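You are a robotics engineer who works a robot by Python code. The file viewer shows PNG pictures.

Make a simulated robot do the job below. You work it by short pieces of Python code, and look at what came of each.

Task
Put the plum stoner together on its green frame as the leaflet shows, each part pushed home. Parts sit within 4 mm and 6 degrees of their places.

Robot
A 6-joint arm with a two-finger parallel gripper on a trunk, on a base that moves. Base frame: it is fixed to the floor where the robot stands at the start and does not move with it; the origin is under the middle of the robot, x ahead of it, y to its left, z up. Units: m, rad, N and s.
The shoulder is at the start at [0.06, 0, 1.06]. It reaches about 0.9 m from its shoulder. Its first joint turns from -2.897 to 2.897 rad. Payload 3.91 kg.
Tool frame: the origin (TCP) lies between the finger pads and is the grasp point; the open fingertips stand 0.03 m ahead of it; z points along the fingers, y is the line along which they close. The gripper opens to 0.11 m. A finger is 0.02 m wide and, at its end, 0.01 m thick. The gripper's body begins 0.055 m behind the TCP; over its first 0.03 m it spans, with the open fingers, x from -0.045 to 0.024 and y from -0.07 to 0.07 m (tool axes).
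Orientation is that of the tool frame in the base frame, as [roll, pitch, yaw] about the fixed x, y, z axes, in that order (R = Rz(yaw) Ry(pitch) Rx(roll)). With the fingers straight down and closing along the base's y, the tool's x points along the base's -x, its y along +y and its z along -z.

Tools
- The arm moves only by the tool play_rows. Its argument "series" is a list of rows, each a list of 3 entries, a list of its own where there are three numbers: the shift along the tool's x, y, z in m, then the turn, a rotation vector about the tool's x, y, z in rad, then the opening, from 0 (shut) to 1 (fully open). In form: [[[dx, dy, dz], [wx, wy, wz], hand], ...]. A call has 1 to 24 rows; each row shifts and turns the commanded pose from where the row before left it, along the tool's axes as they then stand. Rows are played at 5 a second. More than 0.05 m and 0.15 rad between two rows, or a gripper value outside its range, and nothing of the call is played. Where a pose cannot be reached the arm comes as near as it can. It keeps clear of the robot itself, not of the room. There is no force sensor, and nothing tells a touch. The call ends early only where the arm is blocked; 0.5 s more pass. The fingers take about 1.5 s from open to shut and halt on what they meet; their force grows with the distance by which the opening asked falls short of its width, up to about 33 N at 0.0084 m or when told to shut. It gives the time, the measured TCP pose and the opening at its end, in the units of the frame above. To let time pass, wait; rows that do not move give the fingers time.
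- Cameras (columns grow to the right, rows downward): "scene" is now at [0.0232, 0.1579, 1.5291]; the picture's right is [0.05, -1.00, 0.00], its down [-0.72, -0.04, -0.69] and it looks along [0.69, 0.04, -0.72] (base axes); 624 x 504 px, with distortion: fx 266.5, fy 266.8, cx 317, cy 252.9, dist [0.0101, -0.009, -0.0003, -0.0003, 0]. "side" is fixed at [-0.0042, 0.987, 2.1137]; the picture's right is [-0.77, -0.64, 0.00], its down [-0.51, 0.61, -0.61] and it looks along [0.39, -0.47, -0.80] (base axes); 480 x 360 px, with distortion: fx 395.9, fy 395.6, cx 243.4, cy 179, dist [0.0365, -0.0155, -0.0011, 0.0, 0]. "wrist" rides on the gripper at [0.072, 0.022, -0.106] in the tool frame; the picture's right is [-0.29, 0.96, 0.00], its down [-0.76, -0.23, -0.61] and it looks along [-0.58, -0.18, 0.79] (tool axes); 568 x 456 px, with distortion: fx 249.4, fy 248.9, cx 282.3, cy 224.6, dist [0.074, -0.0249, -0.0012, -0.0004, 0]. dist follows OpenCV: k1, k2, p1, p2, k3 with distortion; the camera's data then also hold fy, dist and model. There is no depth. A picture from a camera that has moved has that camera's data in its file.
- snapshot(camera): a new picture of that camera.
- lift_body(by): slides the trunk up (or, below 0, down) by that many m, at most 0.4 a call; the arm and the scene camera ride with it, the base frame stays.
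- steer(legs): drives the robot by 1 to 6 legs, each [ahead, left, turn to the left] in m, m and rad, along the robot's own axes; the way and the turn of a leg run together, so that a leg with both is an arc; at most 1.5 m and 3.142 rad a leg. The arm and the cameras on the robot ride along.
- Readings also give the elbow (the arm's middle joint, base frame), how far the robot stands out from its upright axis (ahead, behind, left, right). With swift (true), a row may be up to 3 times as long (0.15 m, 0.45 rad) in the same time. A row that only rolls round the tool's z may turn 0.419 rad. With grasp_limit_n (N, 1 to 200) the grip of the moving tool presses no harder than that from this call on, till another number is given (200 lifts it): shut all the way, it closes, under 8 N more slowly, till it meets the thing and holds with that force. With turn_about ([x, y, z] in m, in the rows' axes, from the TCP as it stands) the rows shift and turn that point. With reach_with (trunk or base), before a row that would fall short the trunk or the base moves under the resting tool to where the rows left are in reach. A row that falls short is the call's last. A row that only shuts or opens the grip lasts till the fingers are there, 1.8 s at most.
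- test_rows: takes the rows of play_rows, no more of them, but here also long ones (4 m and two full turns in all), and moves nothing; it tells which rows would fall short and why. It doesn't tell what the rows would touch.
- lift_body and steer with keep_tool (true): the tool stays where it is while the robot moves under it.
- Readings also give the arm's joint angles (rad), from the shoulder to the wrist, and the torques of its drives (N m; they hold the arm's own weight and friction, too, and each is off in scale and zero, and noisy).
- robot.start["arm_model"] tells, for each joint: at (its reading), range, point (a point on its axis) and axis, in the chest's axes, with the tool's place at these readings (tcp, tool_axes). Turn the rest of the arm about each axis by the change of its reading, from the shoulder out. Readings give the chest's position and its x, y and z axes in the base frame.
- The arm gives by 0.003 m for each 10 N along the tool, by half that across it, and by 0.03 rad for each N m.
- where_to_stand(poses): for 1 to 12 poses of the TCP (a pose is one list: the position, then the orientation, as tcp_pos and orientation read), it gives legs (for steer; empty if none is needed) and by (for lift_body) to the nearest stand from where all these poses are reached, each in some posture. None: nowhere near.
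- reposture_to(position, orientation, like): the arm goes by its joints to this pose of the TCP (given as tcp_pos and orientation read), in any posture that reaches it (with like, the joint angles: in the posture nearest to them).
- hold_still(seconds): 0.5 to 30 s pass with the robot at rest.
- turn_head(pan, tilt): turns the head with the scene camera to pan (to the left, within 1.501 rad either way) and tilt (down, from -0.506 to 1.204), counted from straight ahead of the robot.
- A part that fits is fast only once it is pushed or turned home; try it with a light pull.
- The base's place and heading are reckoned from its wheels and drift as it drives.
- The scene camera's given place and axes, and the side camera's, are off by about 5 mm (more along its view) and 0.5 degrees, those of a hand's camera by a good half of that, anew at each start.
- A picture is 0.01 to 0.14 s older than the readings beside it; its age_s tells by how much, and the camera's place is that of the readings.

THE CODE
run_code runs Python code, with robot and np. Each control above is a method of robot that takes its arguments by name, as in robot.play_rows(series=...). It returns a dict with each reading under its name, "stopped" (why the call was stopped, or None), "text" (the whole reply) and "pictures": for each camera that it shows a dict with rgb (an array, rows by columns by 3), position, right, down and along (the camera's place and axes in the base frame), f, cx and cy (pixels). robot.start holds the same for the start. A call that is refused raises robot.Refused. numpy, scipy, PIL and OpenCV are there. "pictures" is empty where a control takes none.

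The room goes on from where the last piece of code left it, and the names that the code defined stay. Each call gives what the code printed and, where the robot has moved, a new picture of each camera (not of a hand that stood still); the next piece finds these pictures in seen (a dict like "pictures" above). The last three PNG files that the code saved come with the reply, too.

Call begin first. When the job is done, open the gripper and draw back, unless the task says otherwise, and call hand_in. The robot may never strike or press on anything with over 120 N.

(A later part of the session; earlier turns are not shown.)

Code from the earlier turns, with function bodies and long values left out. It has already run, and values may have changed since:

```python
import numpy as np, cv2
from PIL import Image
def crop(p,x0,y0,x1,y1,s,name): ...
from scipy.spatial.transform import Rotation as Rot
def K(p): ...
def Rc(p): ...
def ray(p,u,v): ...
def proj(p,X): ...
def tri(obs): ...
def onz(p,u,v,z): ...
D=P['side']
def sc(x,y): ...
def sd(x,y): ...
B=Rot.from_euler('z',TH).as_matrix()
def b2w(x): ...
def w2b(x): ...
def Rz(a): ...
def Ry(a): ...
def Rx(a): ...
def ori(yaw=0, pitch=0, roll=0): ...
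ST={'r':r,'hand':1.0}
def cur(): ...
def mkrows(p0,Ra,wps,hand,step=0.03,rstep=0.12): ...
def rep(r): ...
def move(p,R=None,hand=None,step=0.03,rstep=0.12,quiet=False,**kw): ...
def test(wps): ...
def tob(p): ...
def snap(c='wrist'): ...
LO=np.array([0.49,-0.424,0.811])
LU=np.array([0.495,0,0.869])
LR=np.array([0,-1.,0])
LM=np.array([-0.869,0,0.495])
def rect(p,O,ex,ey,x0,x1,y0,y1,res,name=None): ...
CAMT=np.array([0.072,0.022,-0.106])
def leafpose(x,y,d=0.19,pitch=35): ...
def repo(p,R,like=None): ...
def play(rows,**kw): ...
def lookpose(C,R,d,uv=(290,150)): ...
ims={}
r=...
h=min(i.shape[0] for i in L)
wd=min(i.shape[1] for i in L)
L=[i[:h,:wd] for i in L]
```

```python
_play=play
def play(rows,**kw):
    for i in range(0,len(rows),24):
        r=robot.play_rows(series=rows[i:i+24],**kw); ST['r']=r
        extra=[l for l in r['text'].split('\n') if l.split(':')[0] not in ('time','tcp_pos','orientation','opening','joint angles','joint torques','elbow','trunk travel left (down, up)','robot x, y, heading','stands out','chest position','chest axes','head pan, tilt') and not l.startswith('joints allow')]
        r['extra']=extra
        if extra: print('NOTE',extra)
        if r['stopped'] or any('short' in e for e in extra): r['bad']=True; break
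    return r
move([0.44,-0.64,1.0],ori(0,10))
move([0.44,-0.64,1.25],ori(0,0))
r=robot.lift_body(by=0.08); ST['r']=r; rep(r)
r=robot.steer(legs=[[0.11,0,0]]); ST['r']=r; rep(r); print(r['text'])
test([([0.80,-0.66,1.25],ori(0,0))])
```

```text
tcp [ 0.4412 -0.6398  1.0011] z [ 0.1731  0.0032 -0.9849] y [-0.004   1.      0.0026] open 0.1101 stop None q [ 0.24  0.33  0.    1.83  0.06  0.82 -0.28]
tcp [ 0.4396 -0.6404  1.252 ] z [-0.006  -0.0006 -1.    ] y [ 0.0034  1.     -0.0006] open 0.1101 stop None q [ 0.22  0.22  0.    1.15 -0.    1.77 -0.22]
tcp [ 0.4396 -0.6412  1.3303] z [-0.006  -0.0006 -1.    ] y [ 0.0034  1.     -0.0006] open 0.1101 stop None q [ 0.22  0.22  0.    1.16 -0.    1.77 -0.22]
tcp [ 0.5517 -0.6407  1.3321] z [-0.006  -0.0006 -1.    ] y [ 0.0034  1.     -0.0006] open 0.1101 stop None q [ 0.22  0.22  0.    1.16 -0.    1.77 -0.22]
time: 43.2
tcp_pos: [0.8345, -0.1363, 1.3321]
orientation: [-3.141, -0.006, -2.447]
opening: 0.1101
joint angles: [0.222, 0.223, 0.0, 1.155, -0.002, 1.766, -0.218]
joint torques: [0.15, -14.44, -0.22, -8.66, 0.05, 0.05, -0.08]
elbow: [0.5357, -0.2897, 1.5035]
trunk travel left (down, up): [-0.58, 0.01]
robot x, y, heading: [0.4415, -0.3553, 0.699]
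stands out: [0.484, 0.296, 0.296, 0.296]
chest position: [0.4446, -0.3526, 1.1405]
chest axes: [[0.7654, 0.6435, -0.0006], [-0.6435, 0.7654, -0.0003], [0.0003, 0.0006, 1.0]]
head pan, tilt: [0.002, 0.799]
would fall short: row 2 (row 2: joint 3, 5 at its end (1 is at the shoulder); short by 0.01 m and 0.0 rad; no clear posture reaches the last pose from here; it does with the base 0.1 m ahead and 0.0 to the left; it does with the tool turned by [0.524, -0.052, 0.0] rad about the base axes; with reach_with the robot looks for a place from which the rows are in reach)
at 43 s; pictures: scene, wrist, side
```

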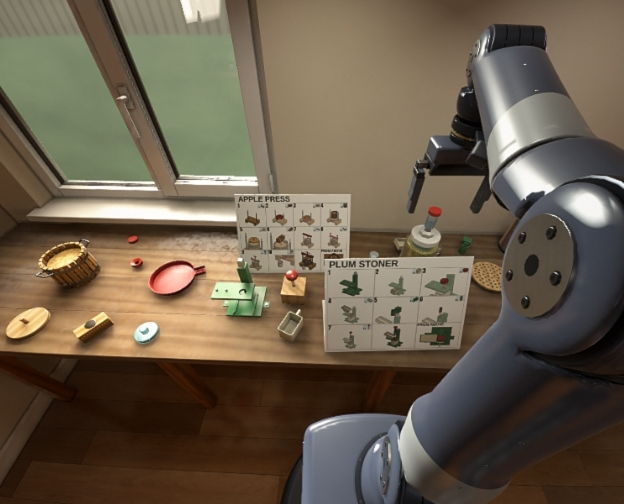

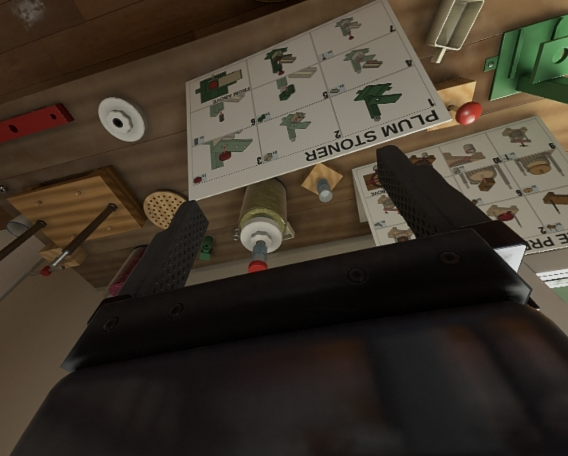

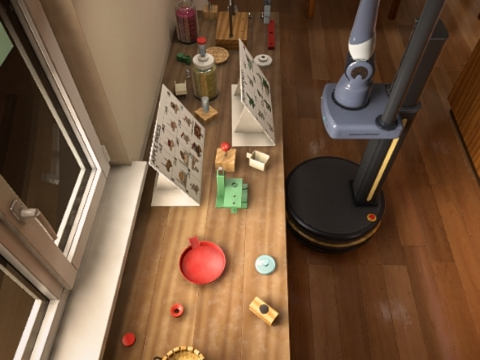

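```python
move([0.78,-0.56,1.22],ori(0,5))
w1=snap()
move([0.78,-0.80,1.22],ori(0,5))
w2=snap()
def top(p,z,n0,n1,t0,t1,res,name=None):  # picture: up = +n, right = -t
    return rect(p,[0,0,z],[0,-1,0],[1,0,0],-t1,-t0,n0,n1,res,name)
def up(p,s=2,name='a.png',box=None,g=1.0):
    im=p['rgb']
    if box: im=im[box[1]:box[3],box[0]:box[2]]
    im=cv2.resize(np.ascontiguousarray(im),None,fx=s,fy=s,interpolation=cv2.INTER_CUBIC)
    if g!=1: im=(255*(im/255.)**(1/g)).astype(np.uint8)
    if name: Image.fromarray(im).save(name)
    return im
up(w1,2.5,'a.png',(0,0,568,300),1.3); up(w2,2.5,'b.png',(0,0,568,300),1.3)
```

```text
tcp [ 0.7793 -0.5612  1.2196] z [ 0.0839 -0.0053 -0.9965] y [-0.0031  1.     -0.0056] open 0.1101 stop None q [ 0.01  0.84  0.    0.59 -0.    1.63 -0.01]
tcp [ 0.7813 -0.8     1.2188] z [ 0.0909  0.0015 -0.9959] y [0.0013 1.     0.0016] open 0.1101 stop None q [ 0.39  1.1   0.    0.1   0.04  1.86 -0.38]
at 49 s; pictures: scene, wrist, side, a.png, b.png
```

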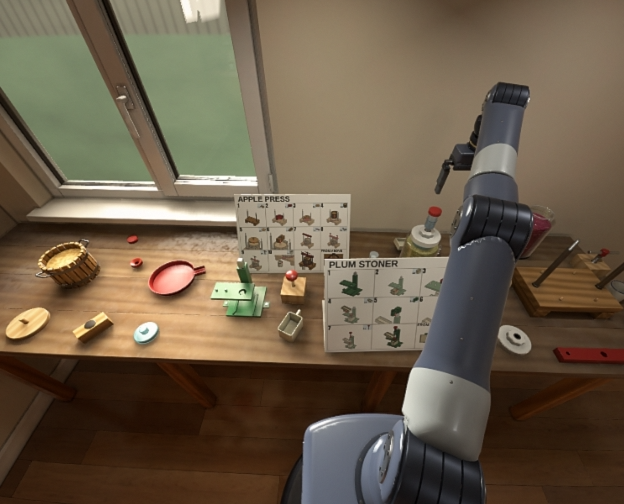

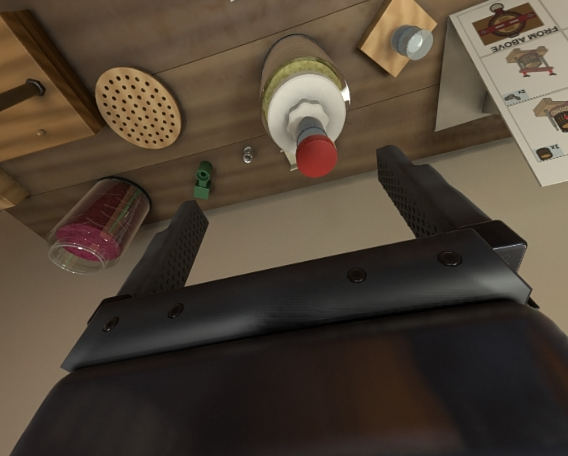

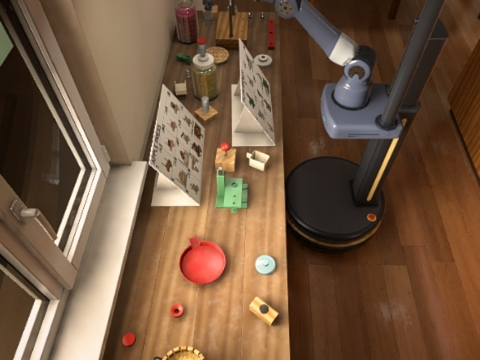

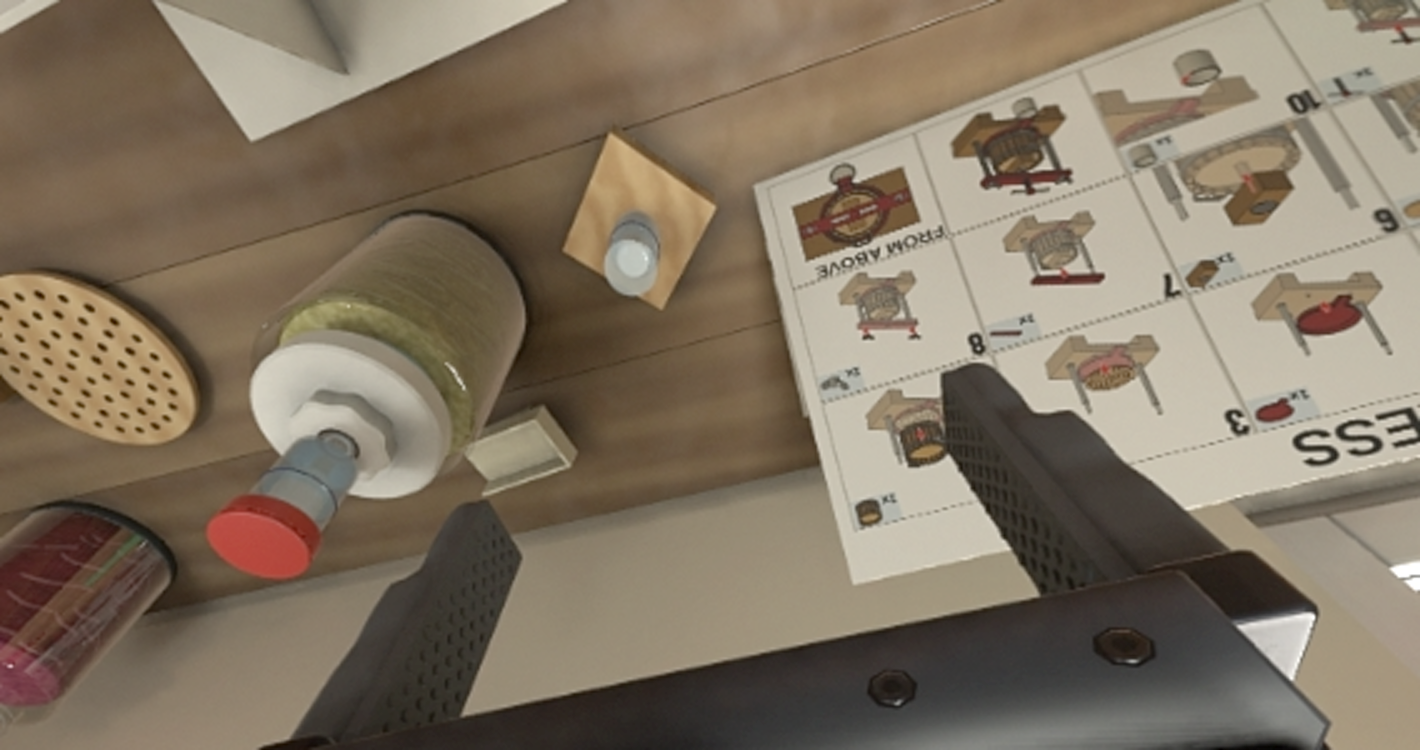

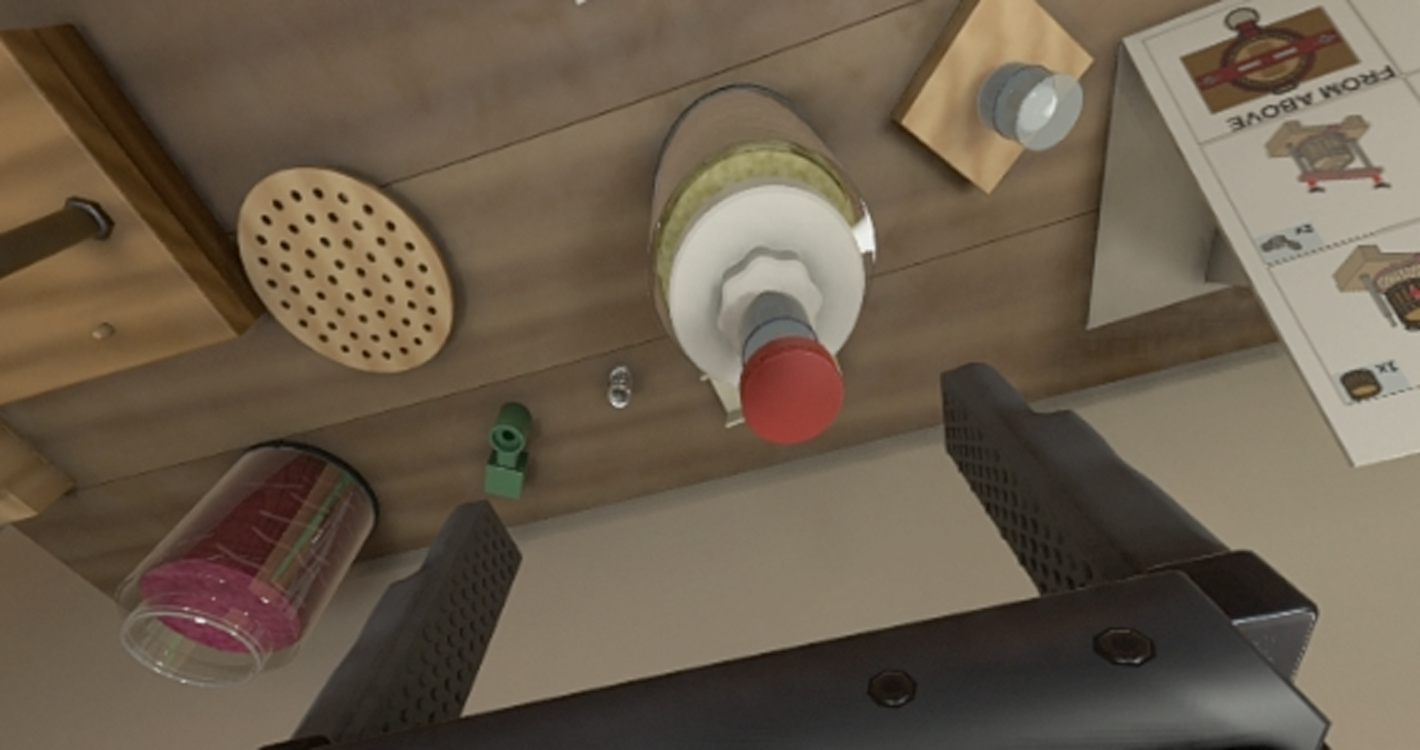

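```python
def U(p,x,y,s=2.5,box=(0,0)): return (p,box[0]+(x+.5)/s-.5,box[1]+(y+.5)/s-.5)
Db=tob(D)
def sdb(x,y): return (Db,130+(x+.5)/4-.5,(y+.5)/4-.5)
print('cap',tri([U(w1,257,542),U(w2,793,398)]), tri([sdb(286,160),U(w1,257,542),U(w2,793,398)]))
print('lid',tri([U(w1,342,422),U(w2,766,290)]))
print('airlock',tri([U(w1,630,268),U(w2,1048,112)]))
print('block',tri([U(w1,662,309),U(w2,989,192)]))
print('apple tr',tri([U(w1,853,583),U(w2,1354,465)]))
print('apple fr',tri([U(w1,753,186),U(w2,1122,39)]))
print('chute corner',tri([U(w1,483,496),U(w2,727,427)]))
print('spring top',tri([U(w2,619,396),sdb(232,281)]), onz(*U(w2,622,377),0.81))
print('head',tri([U(w2,507,435),sdb(230,230)]),tri([U(w2,503,483),sdb(200,218)]))
for n,x,y in [('wall',530,527),('wall',815,468)]: print(n,onz(*U(w1,x,y),0.81))
for n,x,y in [('wall',500,529),('wall',1280,343),('jar near',742,85),('jar2 near',310,447),('disc',345,268),('apple back r',1087,329)]: print(n,onz(*U(w2,x,y),0.81))
a=top(w2,0.81,0.7,1.1,-1.25,-0.45,0.0007); b=top(w1,0.81,0.7,1.1,-1.25,-0.45,0.0007)
Image.fromarray(np.vstack([a,b])).save('a.png')
move([0.60,-0.62,1.25],ori(0,0))
```

```text
cap (array([ 0.8188, -0.7757,  1.1025]), [[0.4, 0.9], [-0.3, -1.1]]) (array([ 0.8154, -0.7745,  1.1048]), [[-0.9, -0.2], [-2.2, -0.3], [0.6, -3.6]])
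lid (array([ 0.814 , -0.7753,  1.0056]), [[0.1, 0.2], [-0.1, -0.3]])
airlock (array([ 0.809 , -0.6127,  0.9115]), [[-0.0, -0.0], [0.0, 0.1]])
block (array([ 0.8648, -0.6142,  0.8307]), [[-0.0, -0.1], [0.0, 0.2]])
apple tr (array([ 0.964 , -0.526 ,  1.0635]), [[-0.0, -0.1], [0.0, 0.1]])
apple fr (array([ 0.8129, -0.528 ,  0.8054]), [[-0.0, -0.1], [-0.0, 0.1]])
chute corner (array([ 0.9784, -0.8319,  0.8344]), [[-0.0, -0.0], [0.0, 0.0]])
spring top (array([ 0.913 , -0.9056,  0.8471]), [[-0.2, -1.7], [-0.6, -0.3]]) [ 0.9181 -0.9074  0.81  ]
head (array([ 0.9217, -1.0109,  0.8456]), [[-0.0, -0.2], [-0.1, -0.0]]) (array([ 0.9643, -1.0392,  0.8444]), [[-0.0, -0.6], [-0.2, -0.2]])
wall [ 1.0416 -0.8215  0.81  ]
wall [ 1.0584 -0.5257  0.81  ]
wall [ 1.0352 -1.0907  0.81  ]
wall [ 1.0644 -0.3779  0.81  ]
jar near [ 0.7605 -0.7591  0.81  ]
jar2 near [ 0.8983 -1.201   0.81  ]
disc [ 0.7788 -1.0697  0.81  ]
apple back r [ 0.9998 -0.53    0.81  ]
tcp [ 0.5985 -0.6191  1.2502] z [ 0.001   0.0056 -1.    ] y [0.0034 1.     0.0056] open 0.1101 stop None q [ 0.15  0.34  0.    1.26  0.01  1.54 -0.15]
at 52 s; pictures: scene, wrist, side, a.png
```

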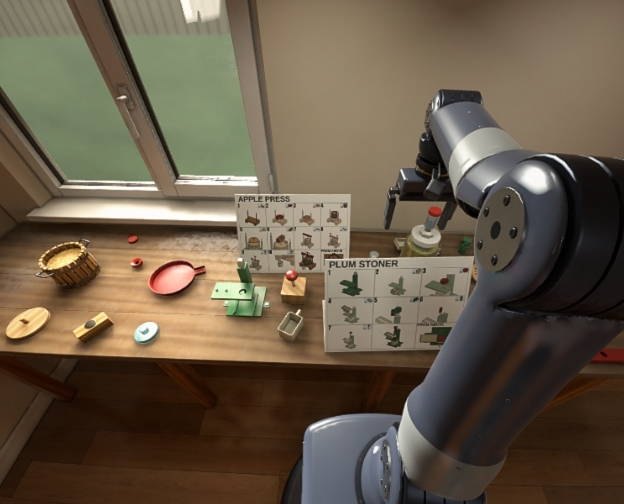

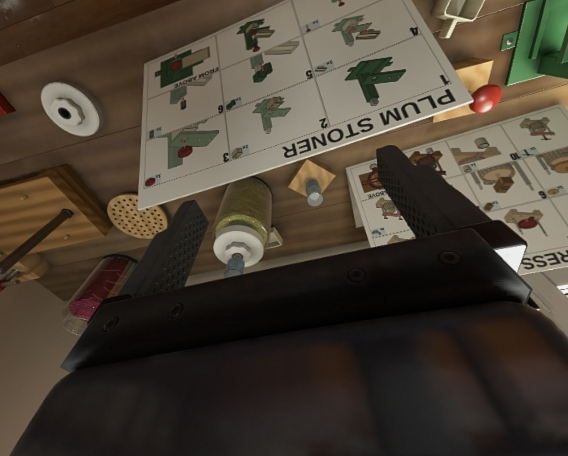

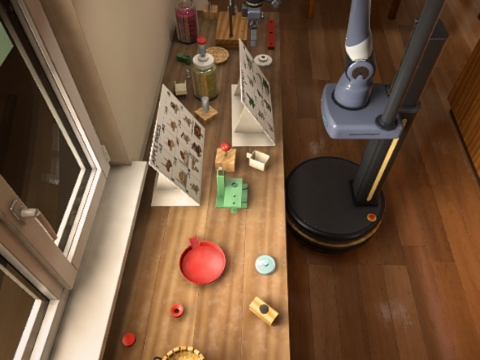

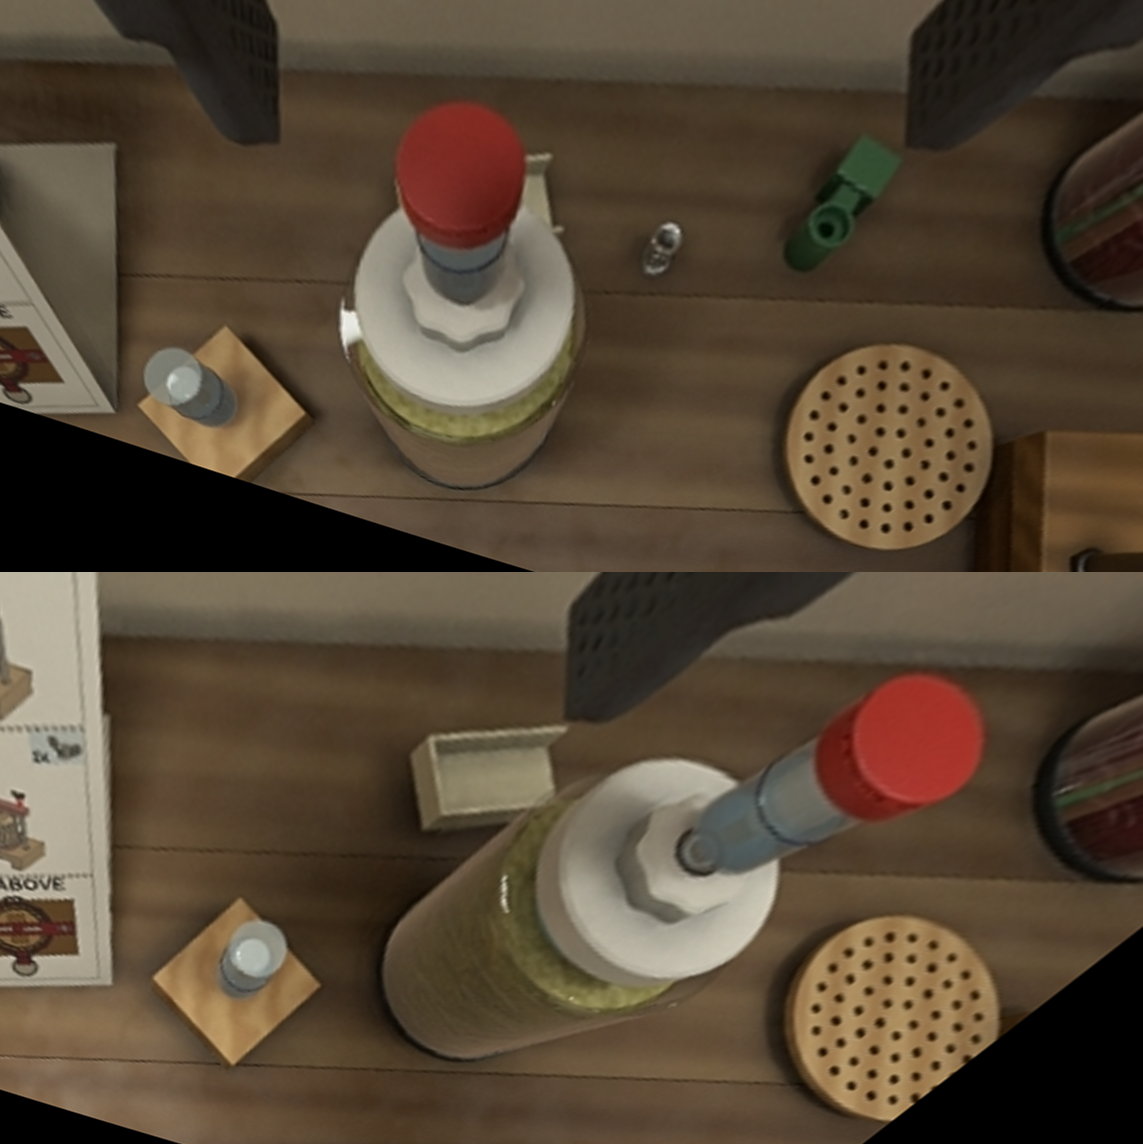

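```python
move([0.55,-0.56,1.22],ori(0,0))
r=robot.steer(legs=[[0,0.36,0]]); ST['r']=r; rep(r); print(r['robot x, y, heading'])
V=[]
def view(p,R,**kw):
    r=move(p,R,**kw); w=snap(); w['tcp'],w['R']=cur(); V.append(w); return w
w=view([0.58,-0.22,1.08],ori(0,0))
up(w,2.5,'a.png',(0,0,568,300),1.2)
```

```text
tcp [ 0.5492 -0.5603  1.2202] z [ 0.002  -0.0046 -1.    ] y [-0.0036  1.     -0.0046] open 0.1101 stop None q [ 0.01  0.21  0.    1.5  -0.    1.43 -0.01]
tcp [ 0.5466 -0.2005  1.2211] z [ 0.002  -0.0026 -1.    ] y [-0.0056  1.     -0.0026] open 0.1101 stop None q [ 0.01  0.21  0.    1.5  -0.    1.43 -0.02]
[0.2131, -0.0782, 0.698]
tcp [ 0.5803 -0.2202  1.0783] z [-0.001  -0.0016 -1.    ] y [ 0.0024  1.     -0.0016] open 0.1101 stop None q [ 0.06  0.46  0.    1.64 -0.    1.04 -0.05]
at 57 s; pictures: scene, wrist, side, a.png
```

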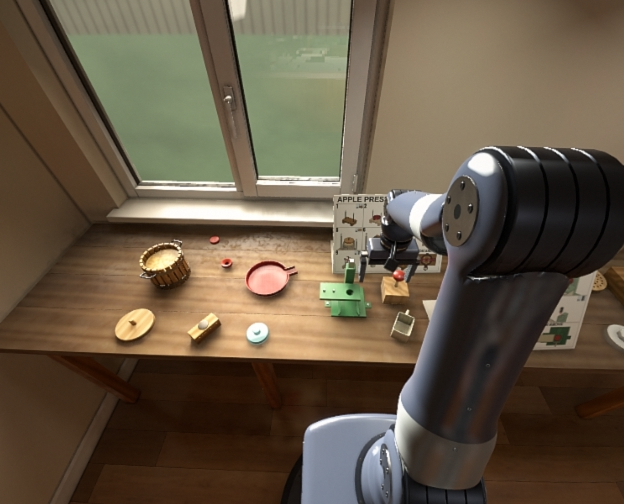

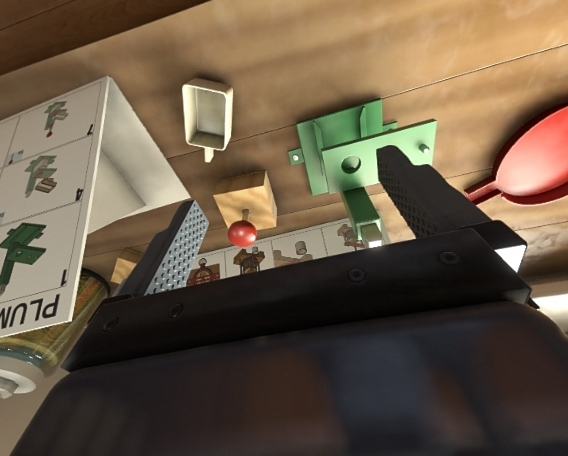

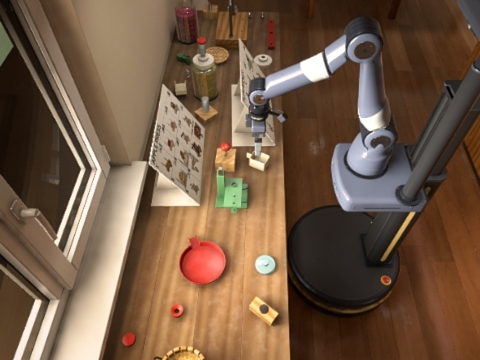

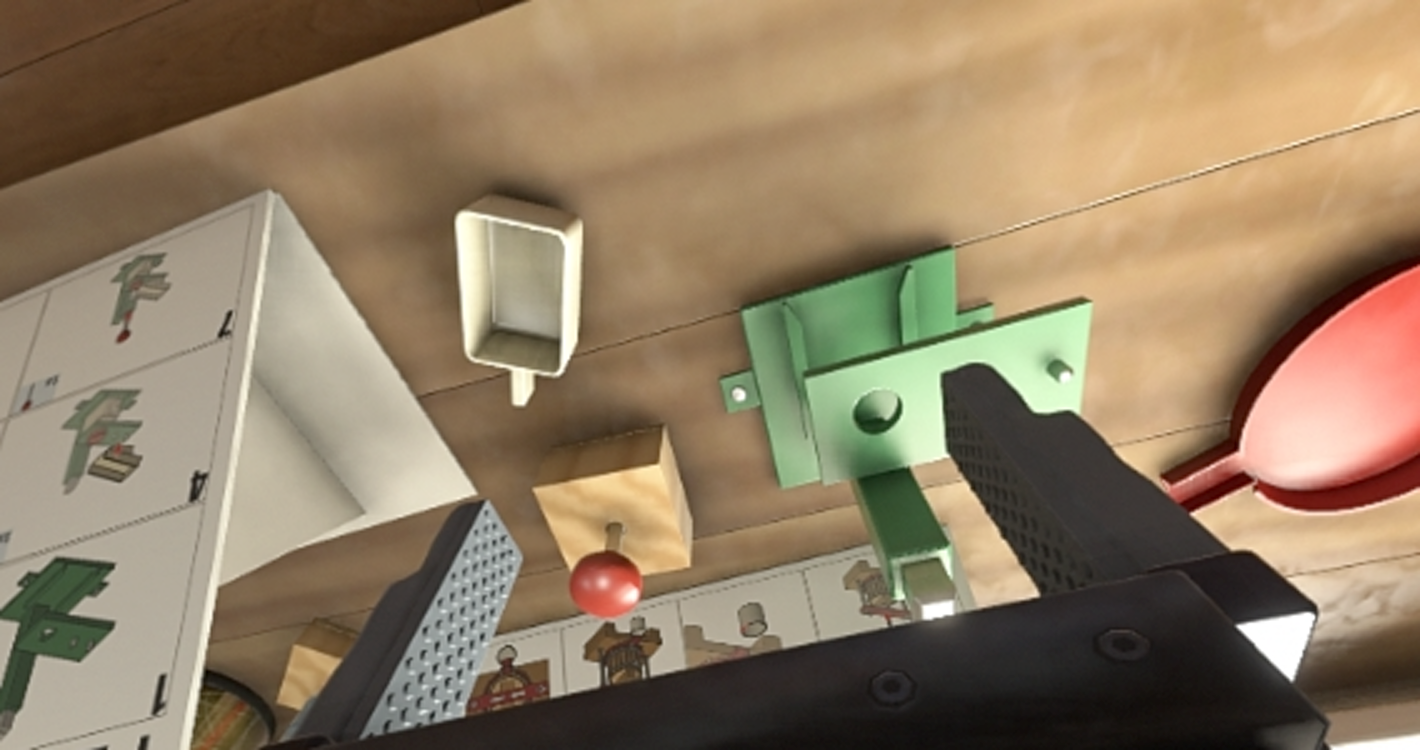

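```python
C=np.array([0.655,-0.125,0.88])
plan=[]
for yaw,pitch,d,uv in [(0,0,0.29,(290,130)),(40,0,0.29,(290,130)),(80,0,0.29,(290,130)),(120,0,0.30,(290,120)),(20,-15,0.29,(290,120)),(-40,0,0.29,(290,130)),(-80,0,0.29,(290,130)),(-120,0,0.30,(290,120)),(-20,15,0.30,(290,130)),(0,15,0.30,(200,110))]:
    R=ori(yaw,pitch); p=lookpose(C,R,d,uv); plan.append((p,R)); print(yaw,pitch,p)
test(plan)
```

```text
0 0 [ 0.6456 -0.1299  1.0509]
40 0 [ 0.651  -0.1348  1.0509]
80 0 [ 0.6582 -0.1351  1.0509]
120 0 [ 0.6625 -0.1236  1.0633]
20 -15 [ 0.6998 -0.1168  1.0477]
-40 0 [ 0.6447 -0.1228  1.0509]
-80 0 [ 0.6485 -0.1166  1.0509]
-120 0 [ 0.6501 -0.1192  1.0633]
-20 15 [ 0.5986 -0.1091  1.0511]
0 15 [ 0.6457 -0.0449  1.0571]
every row is in reach
at 57 s; pictures: scene, wrist, side
```

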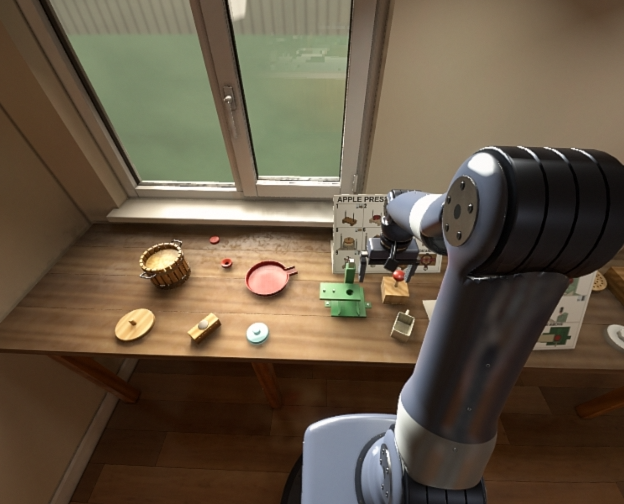

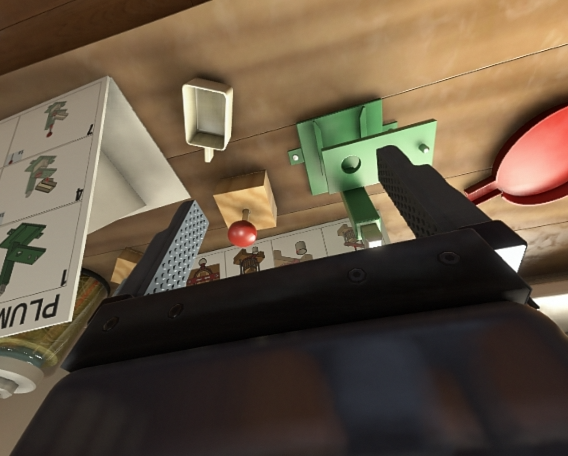

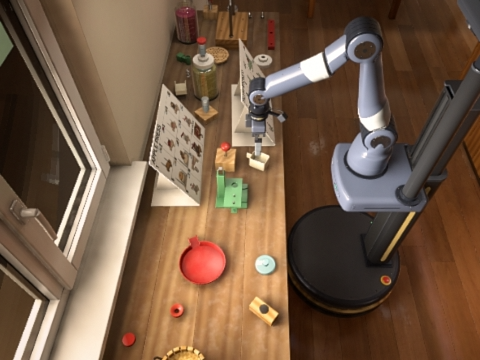

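```python
for p,R in plan:
    w=view(p,R,rstep=0.14)
    if ST['r'].get('bad'): break
def sheet(ims,cols,name):
    h=max(i.shape[0] for i in ims); wd=max(i.shape[1] for i in ims)
    rows=(len(ims)+cols-1)//cols; S_=np.zeros((rows*h,cols*wd,3),np.uint8)
    for k,i in enumerate(ims): S_[k//cols*h:k//cols*h+i.shape[0],k%cols*wd:k%cols*wd+i.shape[1]]=i
    Image.fromarray(S_).save(name)
sheet([v['rgb'][:300] for v in V],3,'a.png')
for v in V:
    print(v['R'].T@(v['position']-v['tcp']), np.round(Rot.from_matrix(v['R'].T@Rc(v)).as_rotvec(),4),v['age_s'])
```

```text
tcp [ 0.6461 -0.1307  1.052 ] z [ 0.003   0.0006 -1.    ] y [-0.0036  1.      0.0006] open 0.1101 stop None q [-0.13  0.66  0.    1.42  0.    1.06  0.13]
tcp [ 0.6508 -0.1327  1.0511] z [-0.0052  0.0016 -1.    ] y [-0.6401  0.7683  0.0046] open 0.1101 stop None q [-0.13  0.67  0.    1.4   0.    1.08 -0.57]
tcp [ 0.6587 -0.1361  1.0504] z [-0.0021 -0.0027 -1.    ] y [-0.9857  0.1684  0.0016] open 0.1101 stop None q [-0.12  0.69  0.    1.37 -0.    1.08 -1.28]
tcp [ 0.6606 -0.1235  1.0641] z [-0.0019  0.0024 -1.    ] y [-0.8664 -0.4993  0.0004] open 0.1101 stop None q [-0.14  0.67  0.    1.35  0.    1.12 -1.95]
tcp [ 0.6997 -0.1175  1.0485] z [-0.2345 -0.0875 -0.9682] y [-0.3403  0.9403 -0.0025] open 0.1101 stop None q [-0.16  0.93  0.    0.96 -0.04  1.5  -0.17]
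tcp [ 0.6447 -0.123   1.0512] z [ 0.0011 -0.0017 -1.    ] y [ 0.6454  0.7638 -0.0006] open 0.1101 stop None q [-0.15  0.66  0.    1.42 -0.    1.06  0.86]
tcp [ 0.6492 -0.1158  1.0508] z [-0.0089 -0.0046 -0.9999] y [ 0.985   0.1723 -0.0096] open 0.1101 stop None q [-0.16  0.68  0.    1.39 -0.    1.08  1.56]
tcp [ 0.6493 -0.1181  1.0634] z [ 0.0051  0.0017 -1.    ] y [ 0.8669 -0.4984  0.0036] open 0.1101 stop None q [-0.16  0.65  0.    1.39  0.    1.09  2.25]
tcp [ 0.6003 -0.1105  1.0507] z [ 0.2471 -0.084  -0.9653] y [0.3374 0.9413 0.0044] open 0.1101 stop None q [-0.26  0.48  0.    1.74 -0.22  0.71  0.76]
tcp [ 0.6456 -0.0445  1.0575] z [ 0.2542 -0.0002 -0.9672] y [-0.0014  1.     -0.0006] open 0.1101 stop None q [-0.34  0.59  0.    1.53 -0.12  0.78  0.42]
[ 0.0714  0.022  -0.1073] [-0.4476 -0.6079  1.7903] 0.128
[ 0.0728  0.0212 -0.1062] [-0.4506 -0.6068  1.7916] 0.125
[ 0.0722  0.0216 -0.1062] [-0.4508 -0.6085  1.7869] 0.122
[ 0.0723  0.0217 -0.1073] [-0.451  -0.6056  1.7896] 0.119
[ 0.0731  0.0217 -0.1069] [-0.4452 -0.6069  1.7904] 0.132
[ 0.0712  0.0218 -0.107 ] [-0.4497 -0.6035  1.7892] 0.108
[ 0.0741  0.023  -0.1062] [-0.4485 -0.6053  1.7899] 0.12
[ 0.0706  0.0225 -0.1063] [-0.4482 -0.6056  1.7906] 0.117
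[ 0.072   0.0231 -0.1071] [-0.4488 -0.6047  1.7896] 0.131
[ 0.0731  0.0224 -0.1078] [-0.4517 -0.6052  1.791 ] 0.123
[ 0.0708  0.0233 -0.1063] [-0.4498 -0.6083  1.7908] 0.104
at 76 s; pictures: scene, wrist, side, a.png
```

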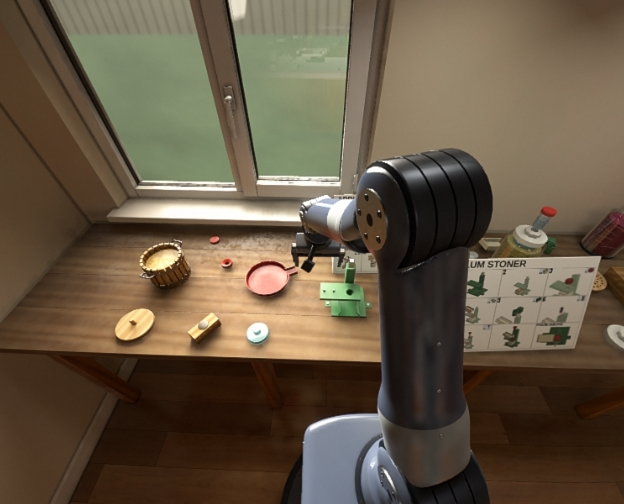

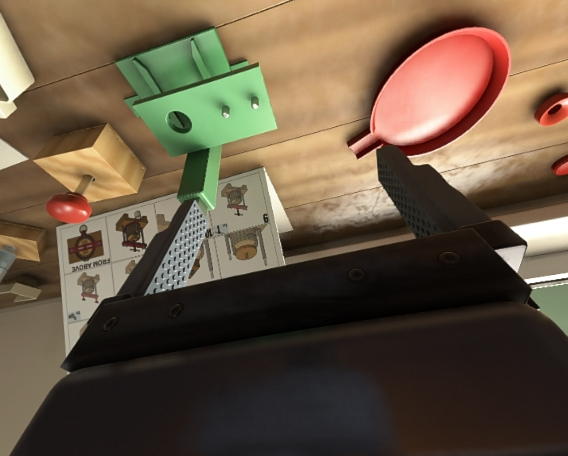

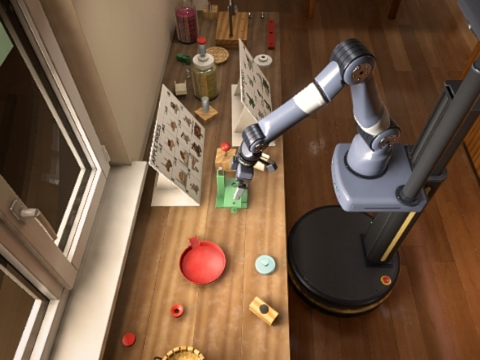

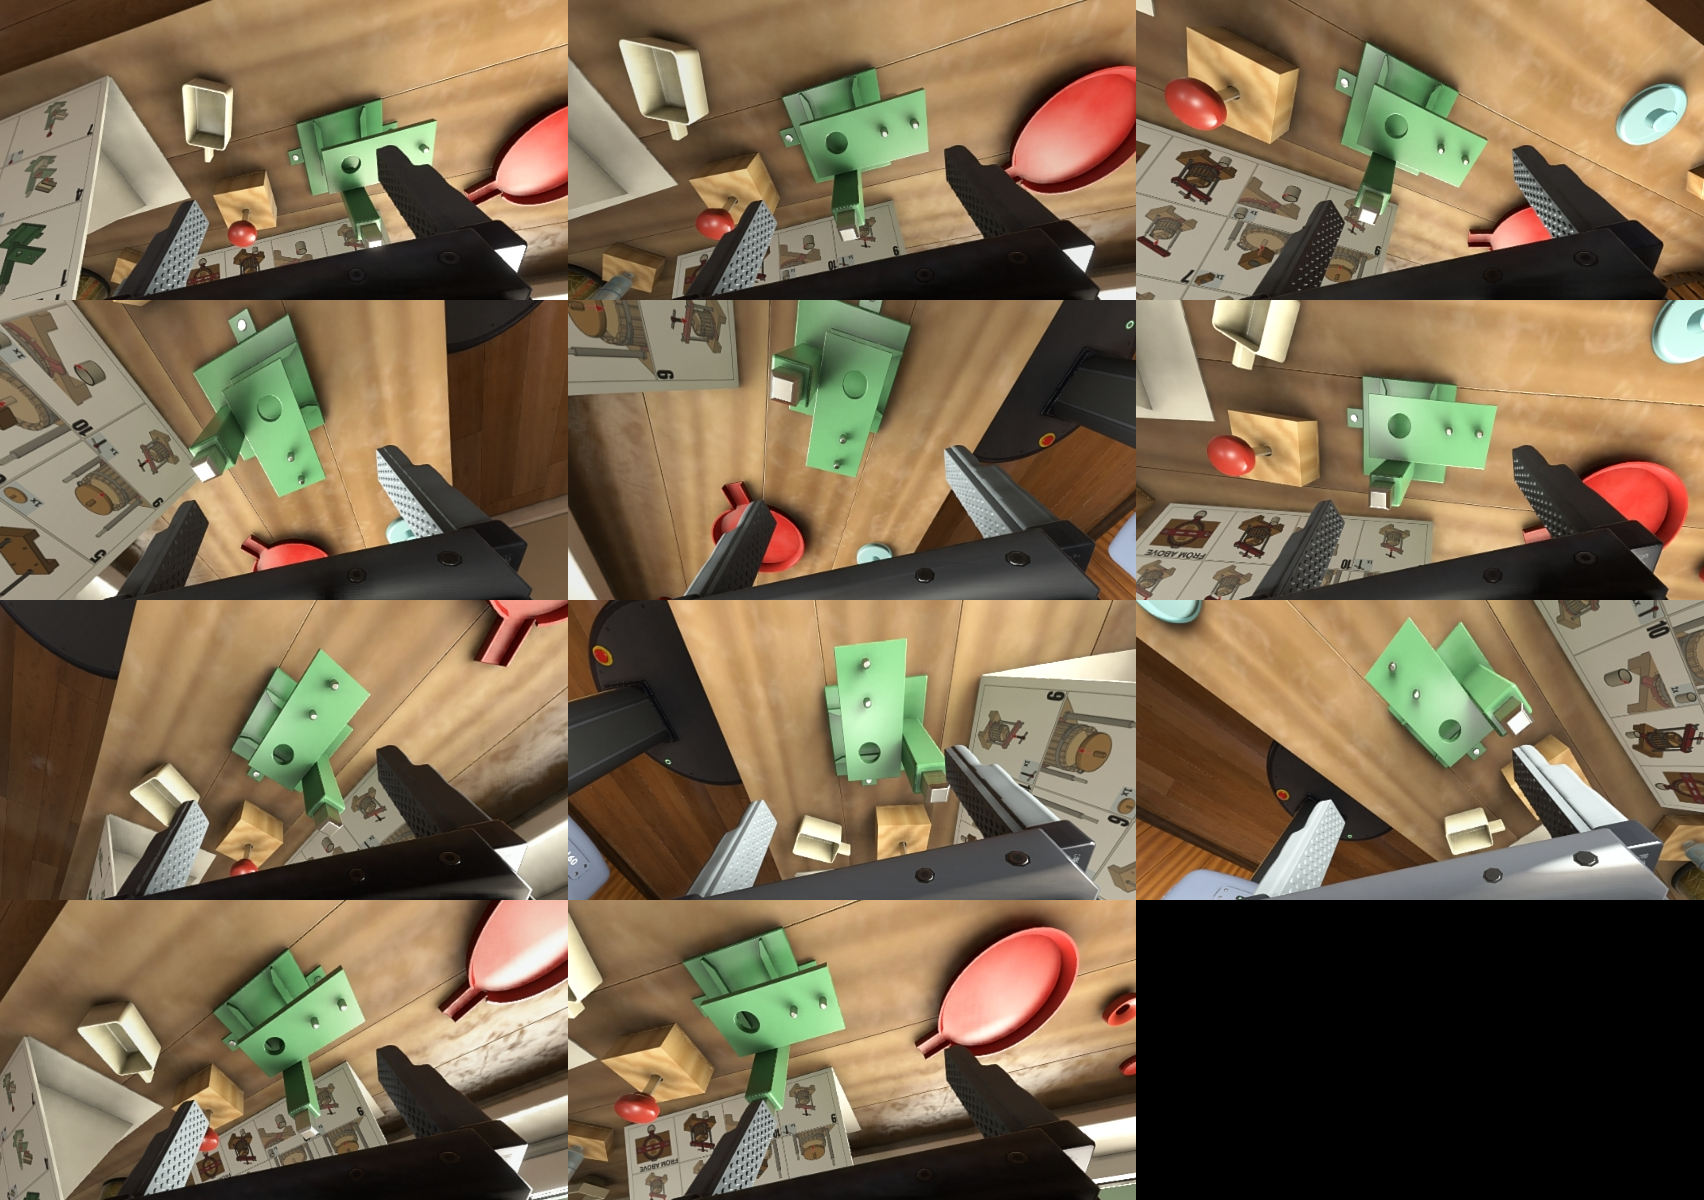

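```python
def grid(p,box,s,g=1.0,pts=None,segs=None,step=20):
    im=up(p,s,None,box,g).copy()
    x0,y0=box[:2]
    f=lambda u,v:(int(round(((u-x0+.5)*s-.5)*16)),int(round(((v-y0+.5)*s-.5)*16)))
    if segs is not None:
        for sg in segs:
            uv=np.atleast_2d(proj(p,sg))
            cv2.polylines(im,[np.array([f(*q) for q in uv],np.int32)],False,(255,0,255),1,cv2.LINE_AA,4)
    if pts is not None:
        for q in np.atleast_2d(proj(p,pts)): cv2.circle(im,f(*q),32,(0,0,255),-1,cv2.LINE_AA,4)
    return im
BX={1:(200,55,370,250),2:(190,30,360,225),3:(180,5,350,200),5:(195,60,365,255),6:(215,40,385,240),7:(235,30,405,230)}
sheet([grid(V[k],BX[k],4.5) for k in (1,2)],2,'a.png')
sheet([grid(V[k],BX[k],4.5) for k in (3,5)],2,'b.png')
sheet([grid(V[k],BX[k],4.5) for k in (6,7)],2,'c.png')
```

```text
at 76 s; pictures: a.png, b.png, c.png
```

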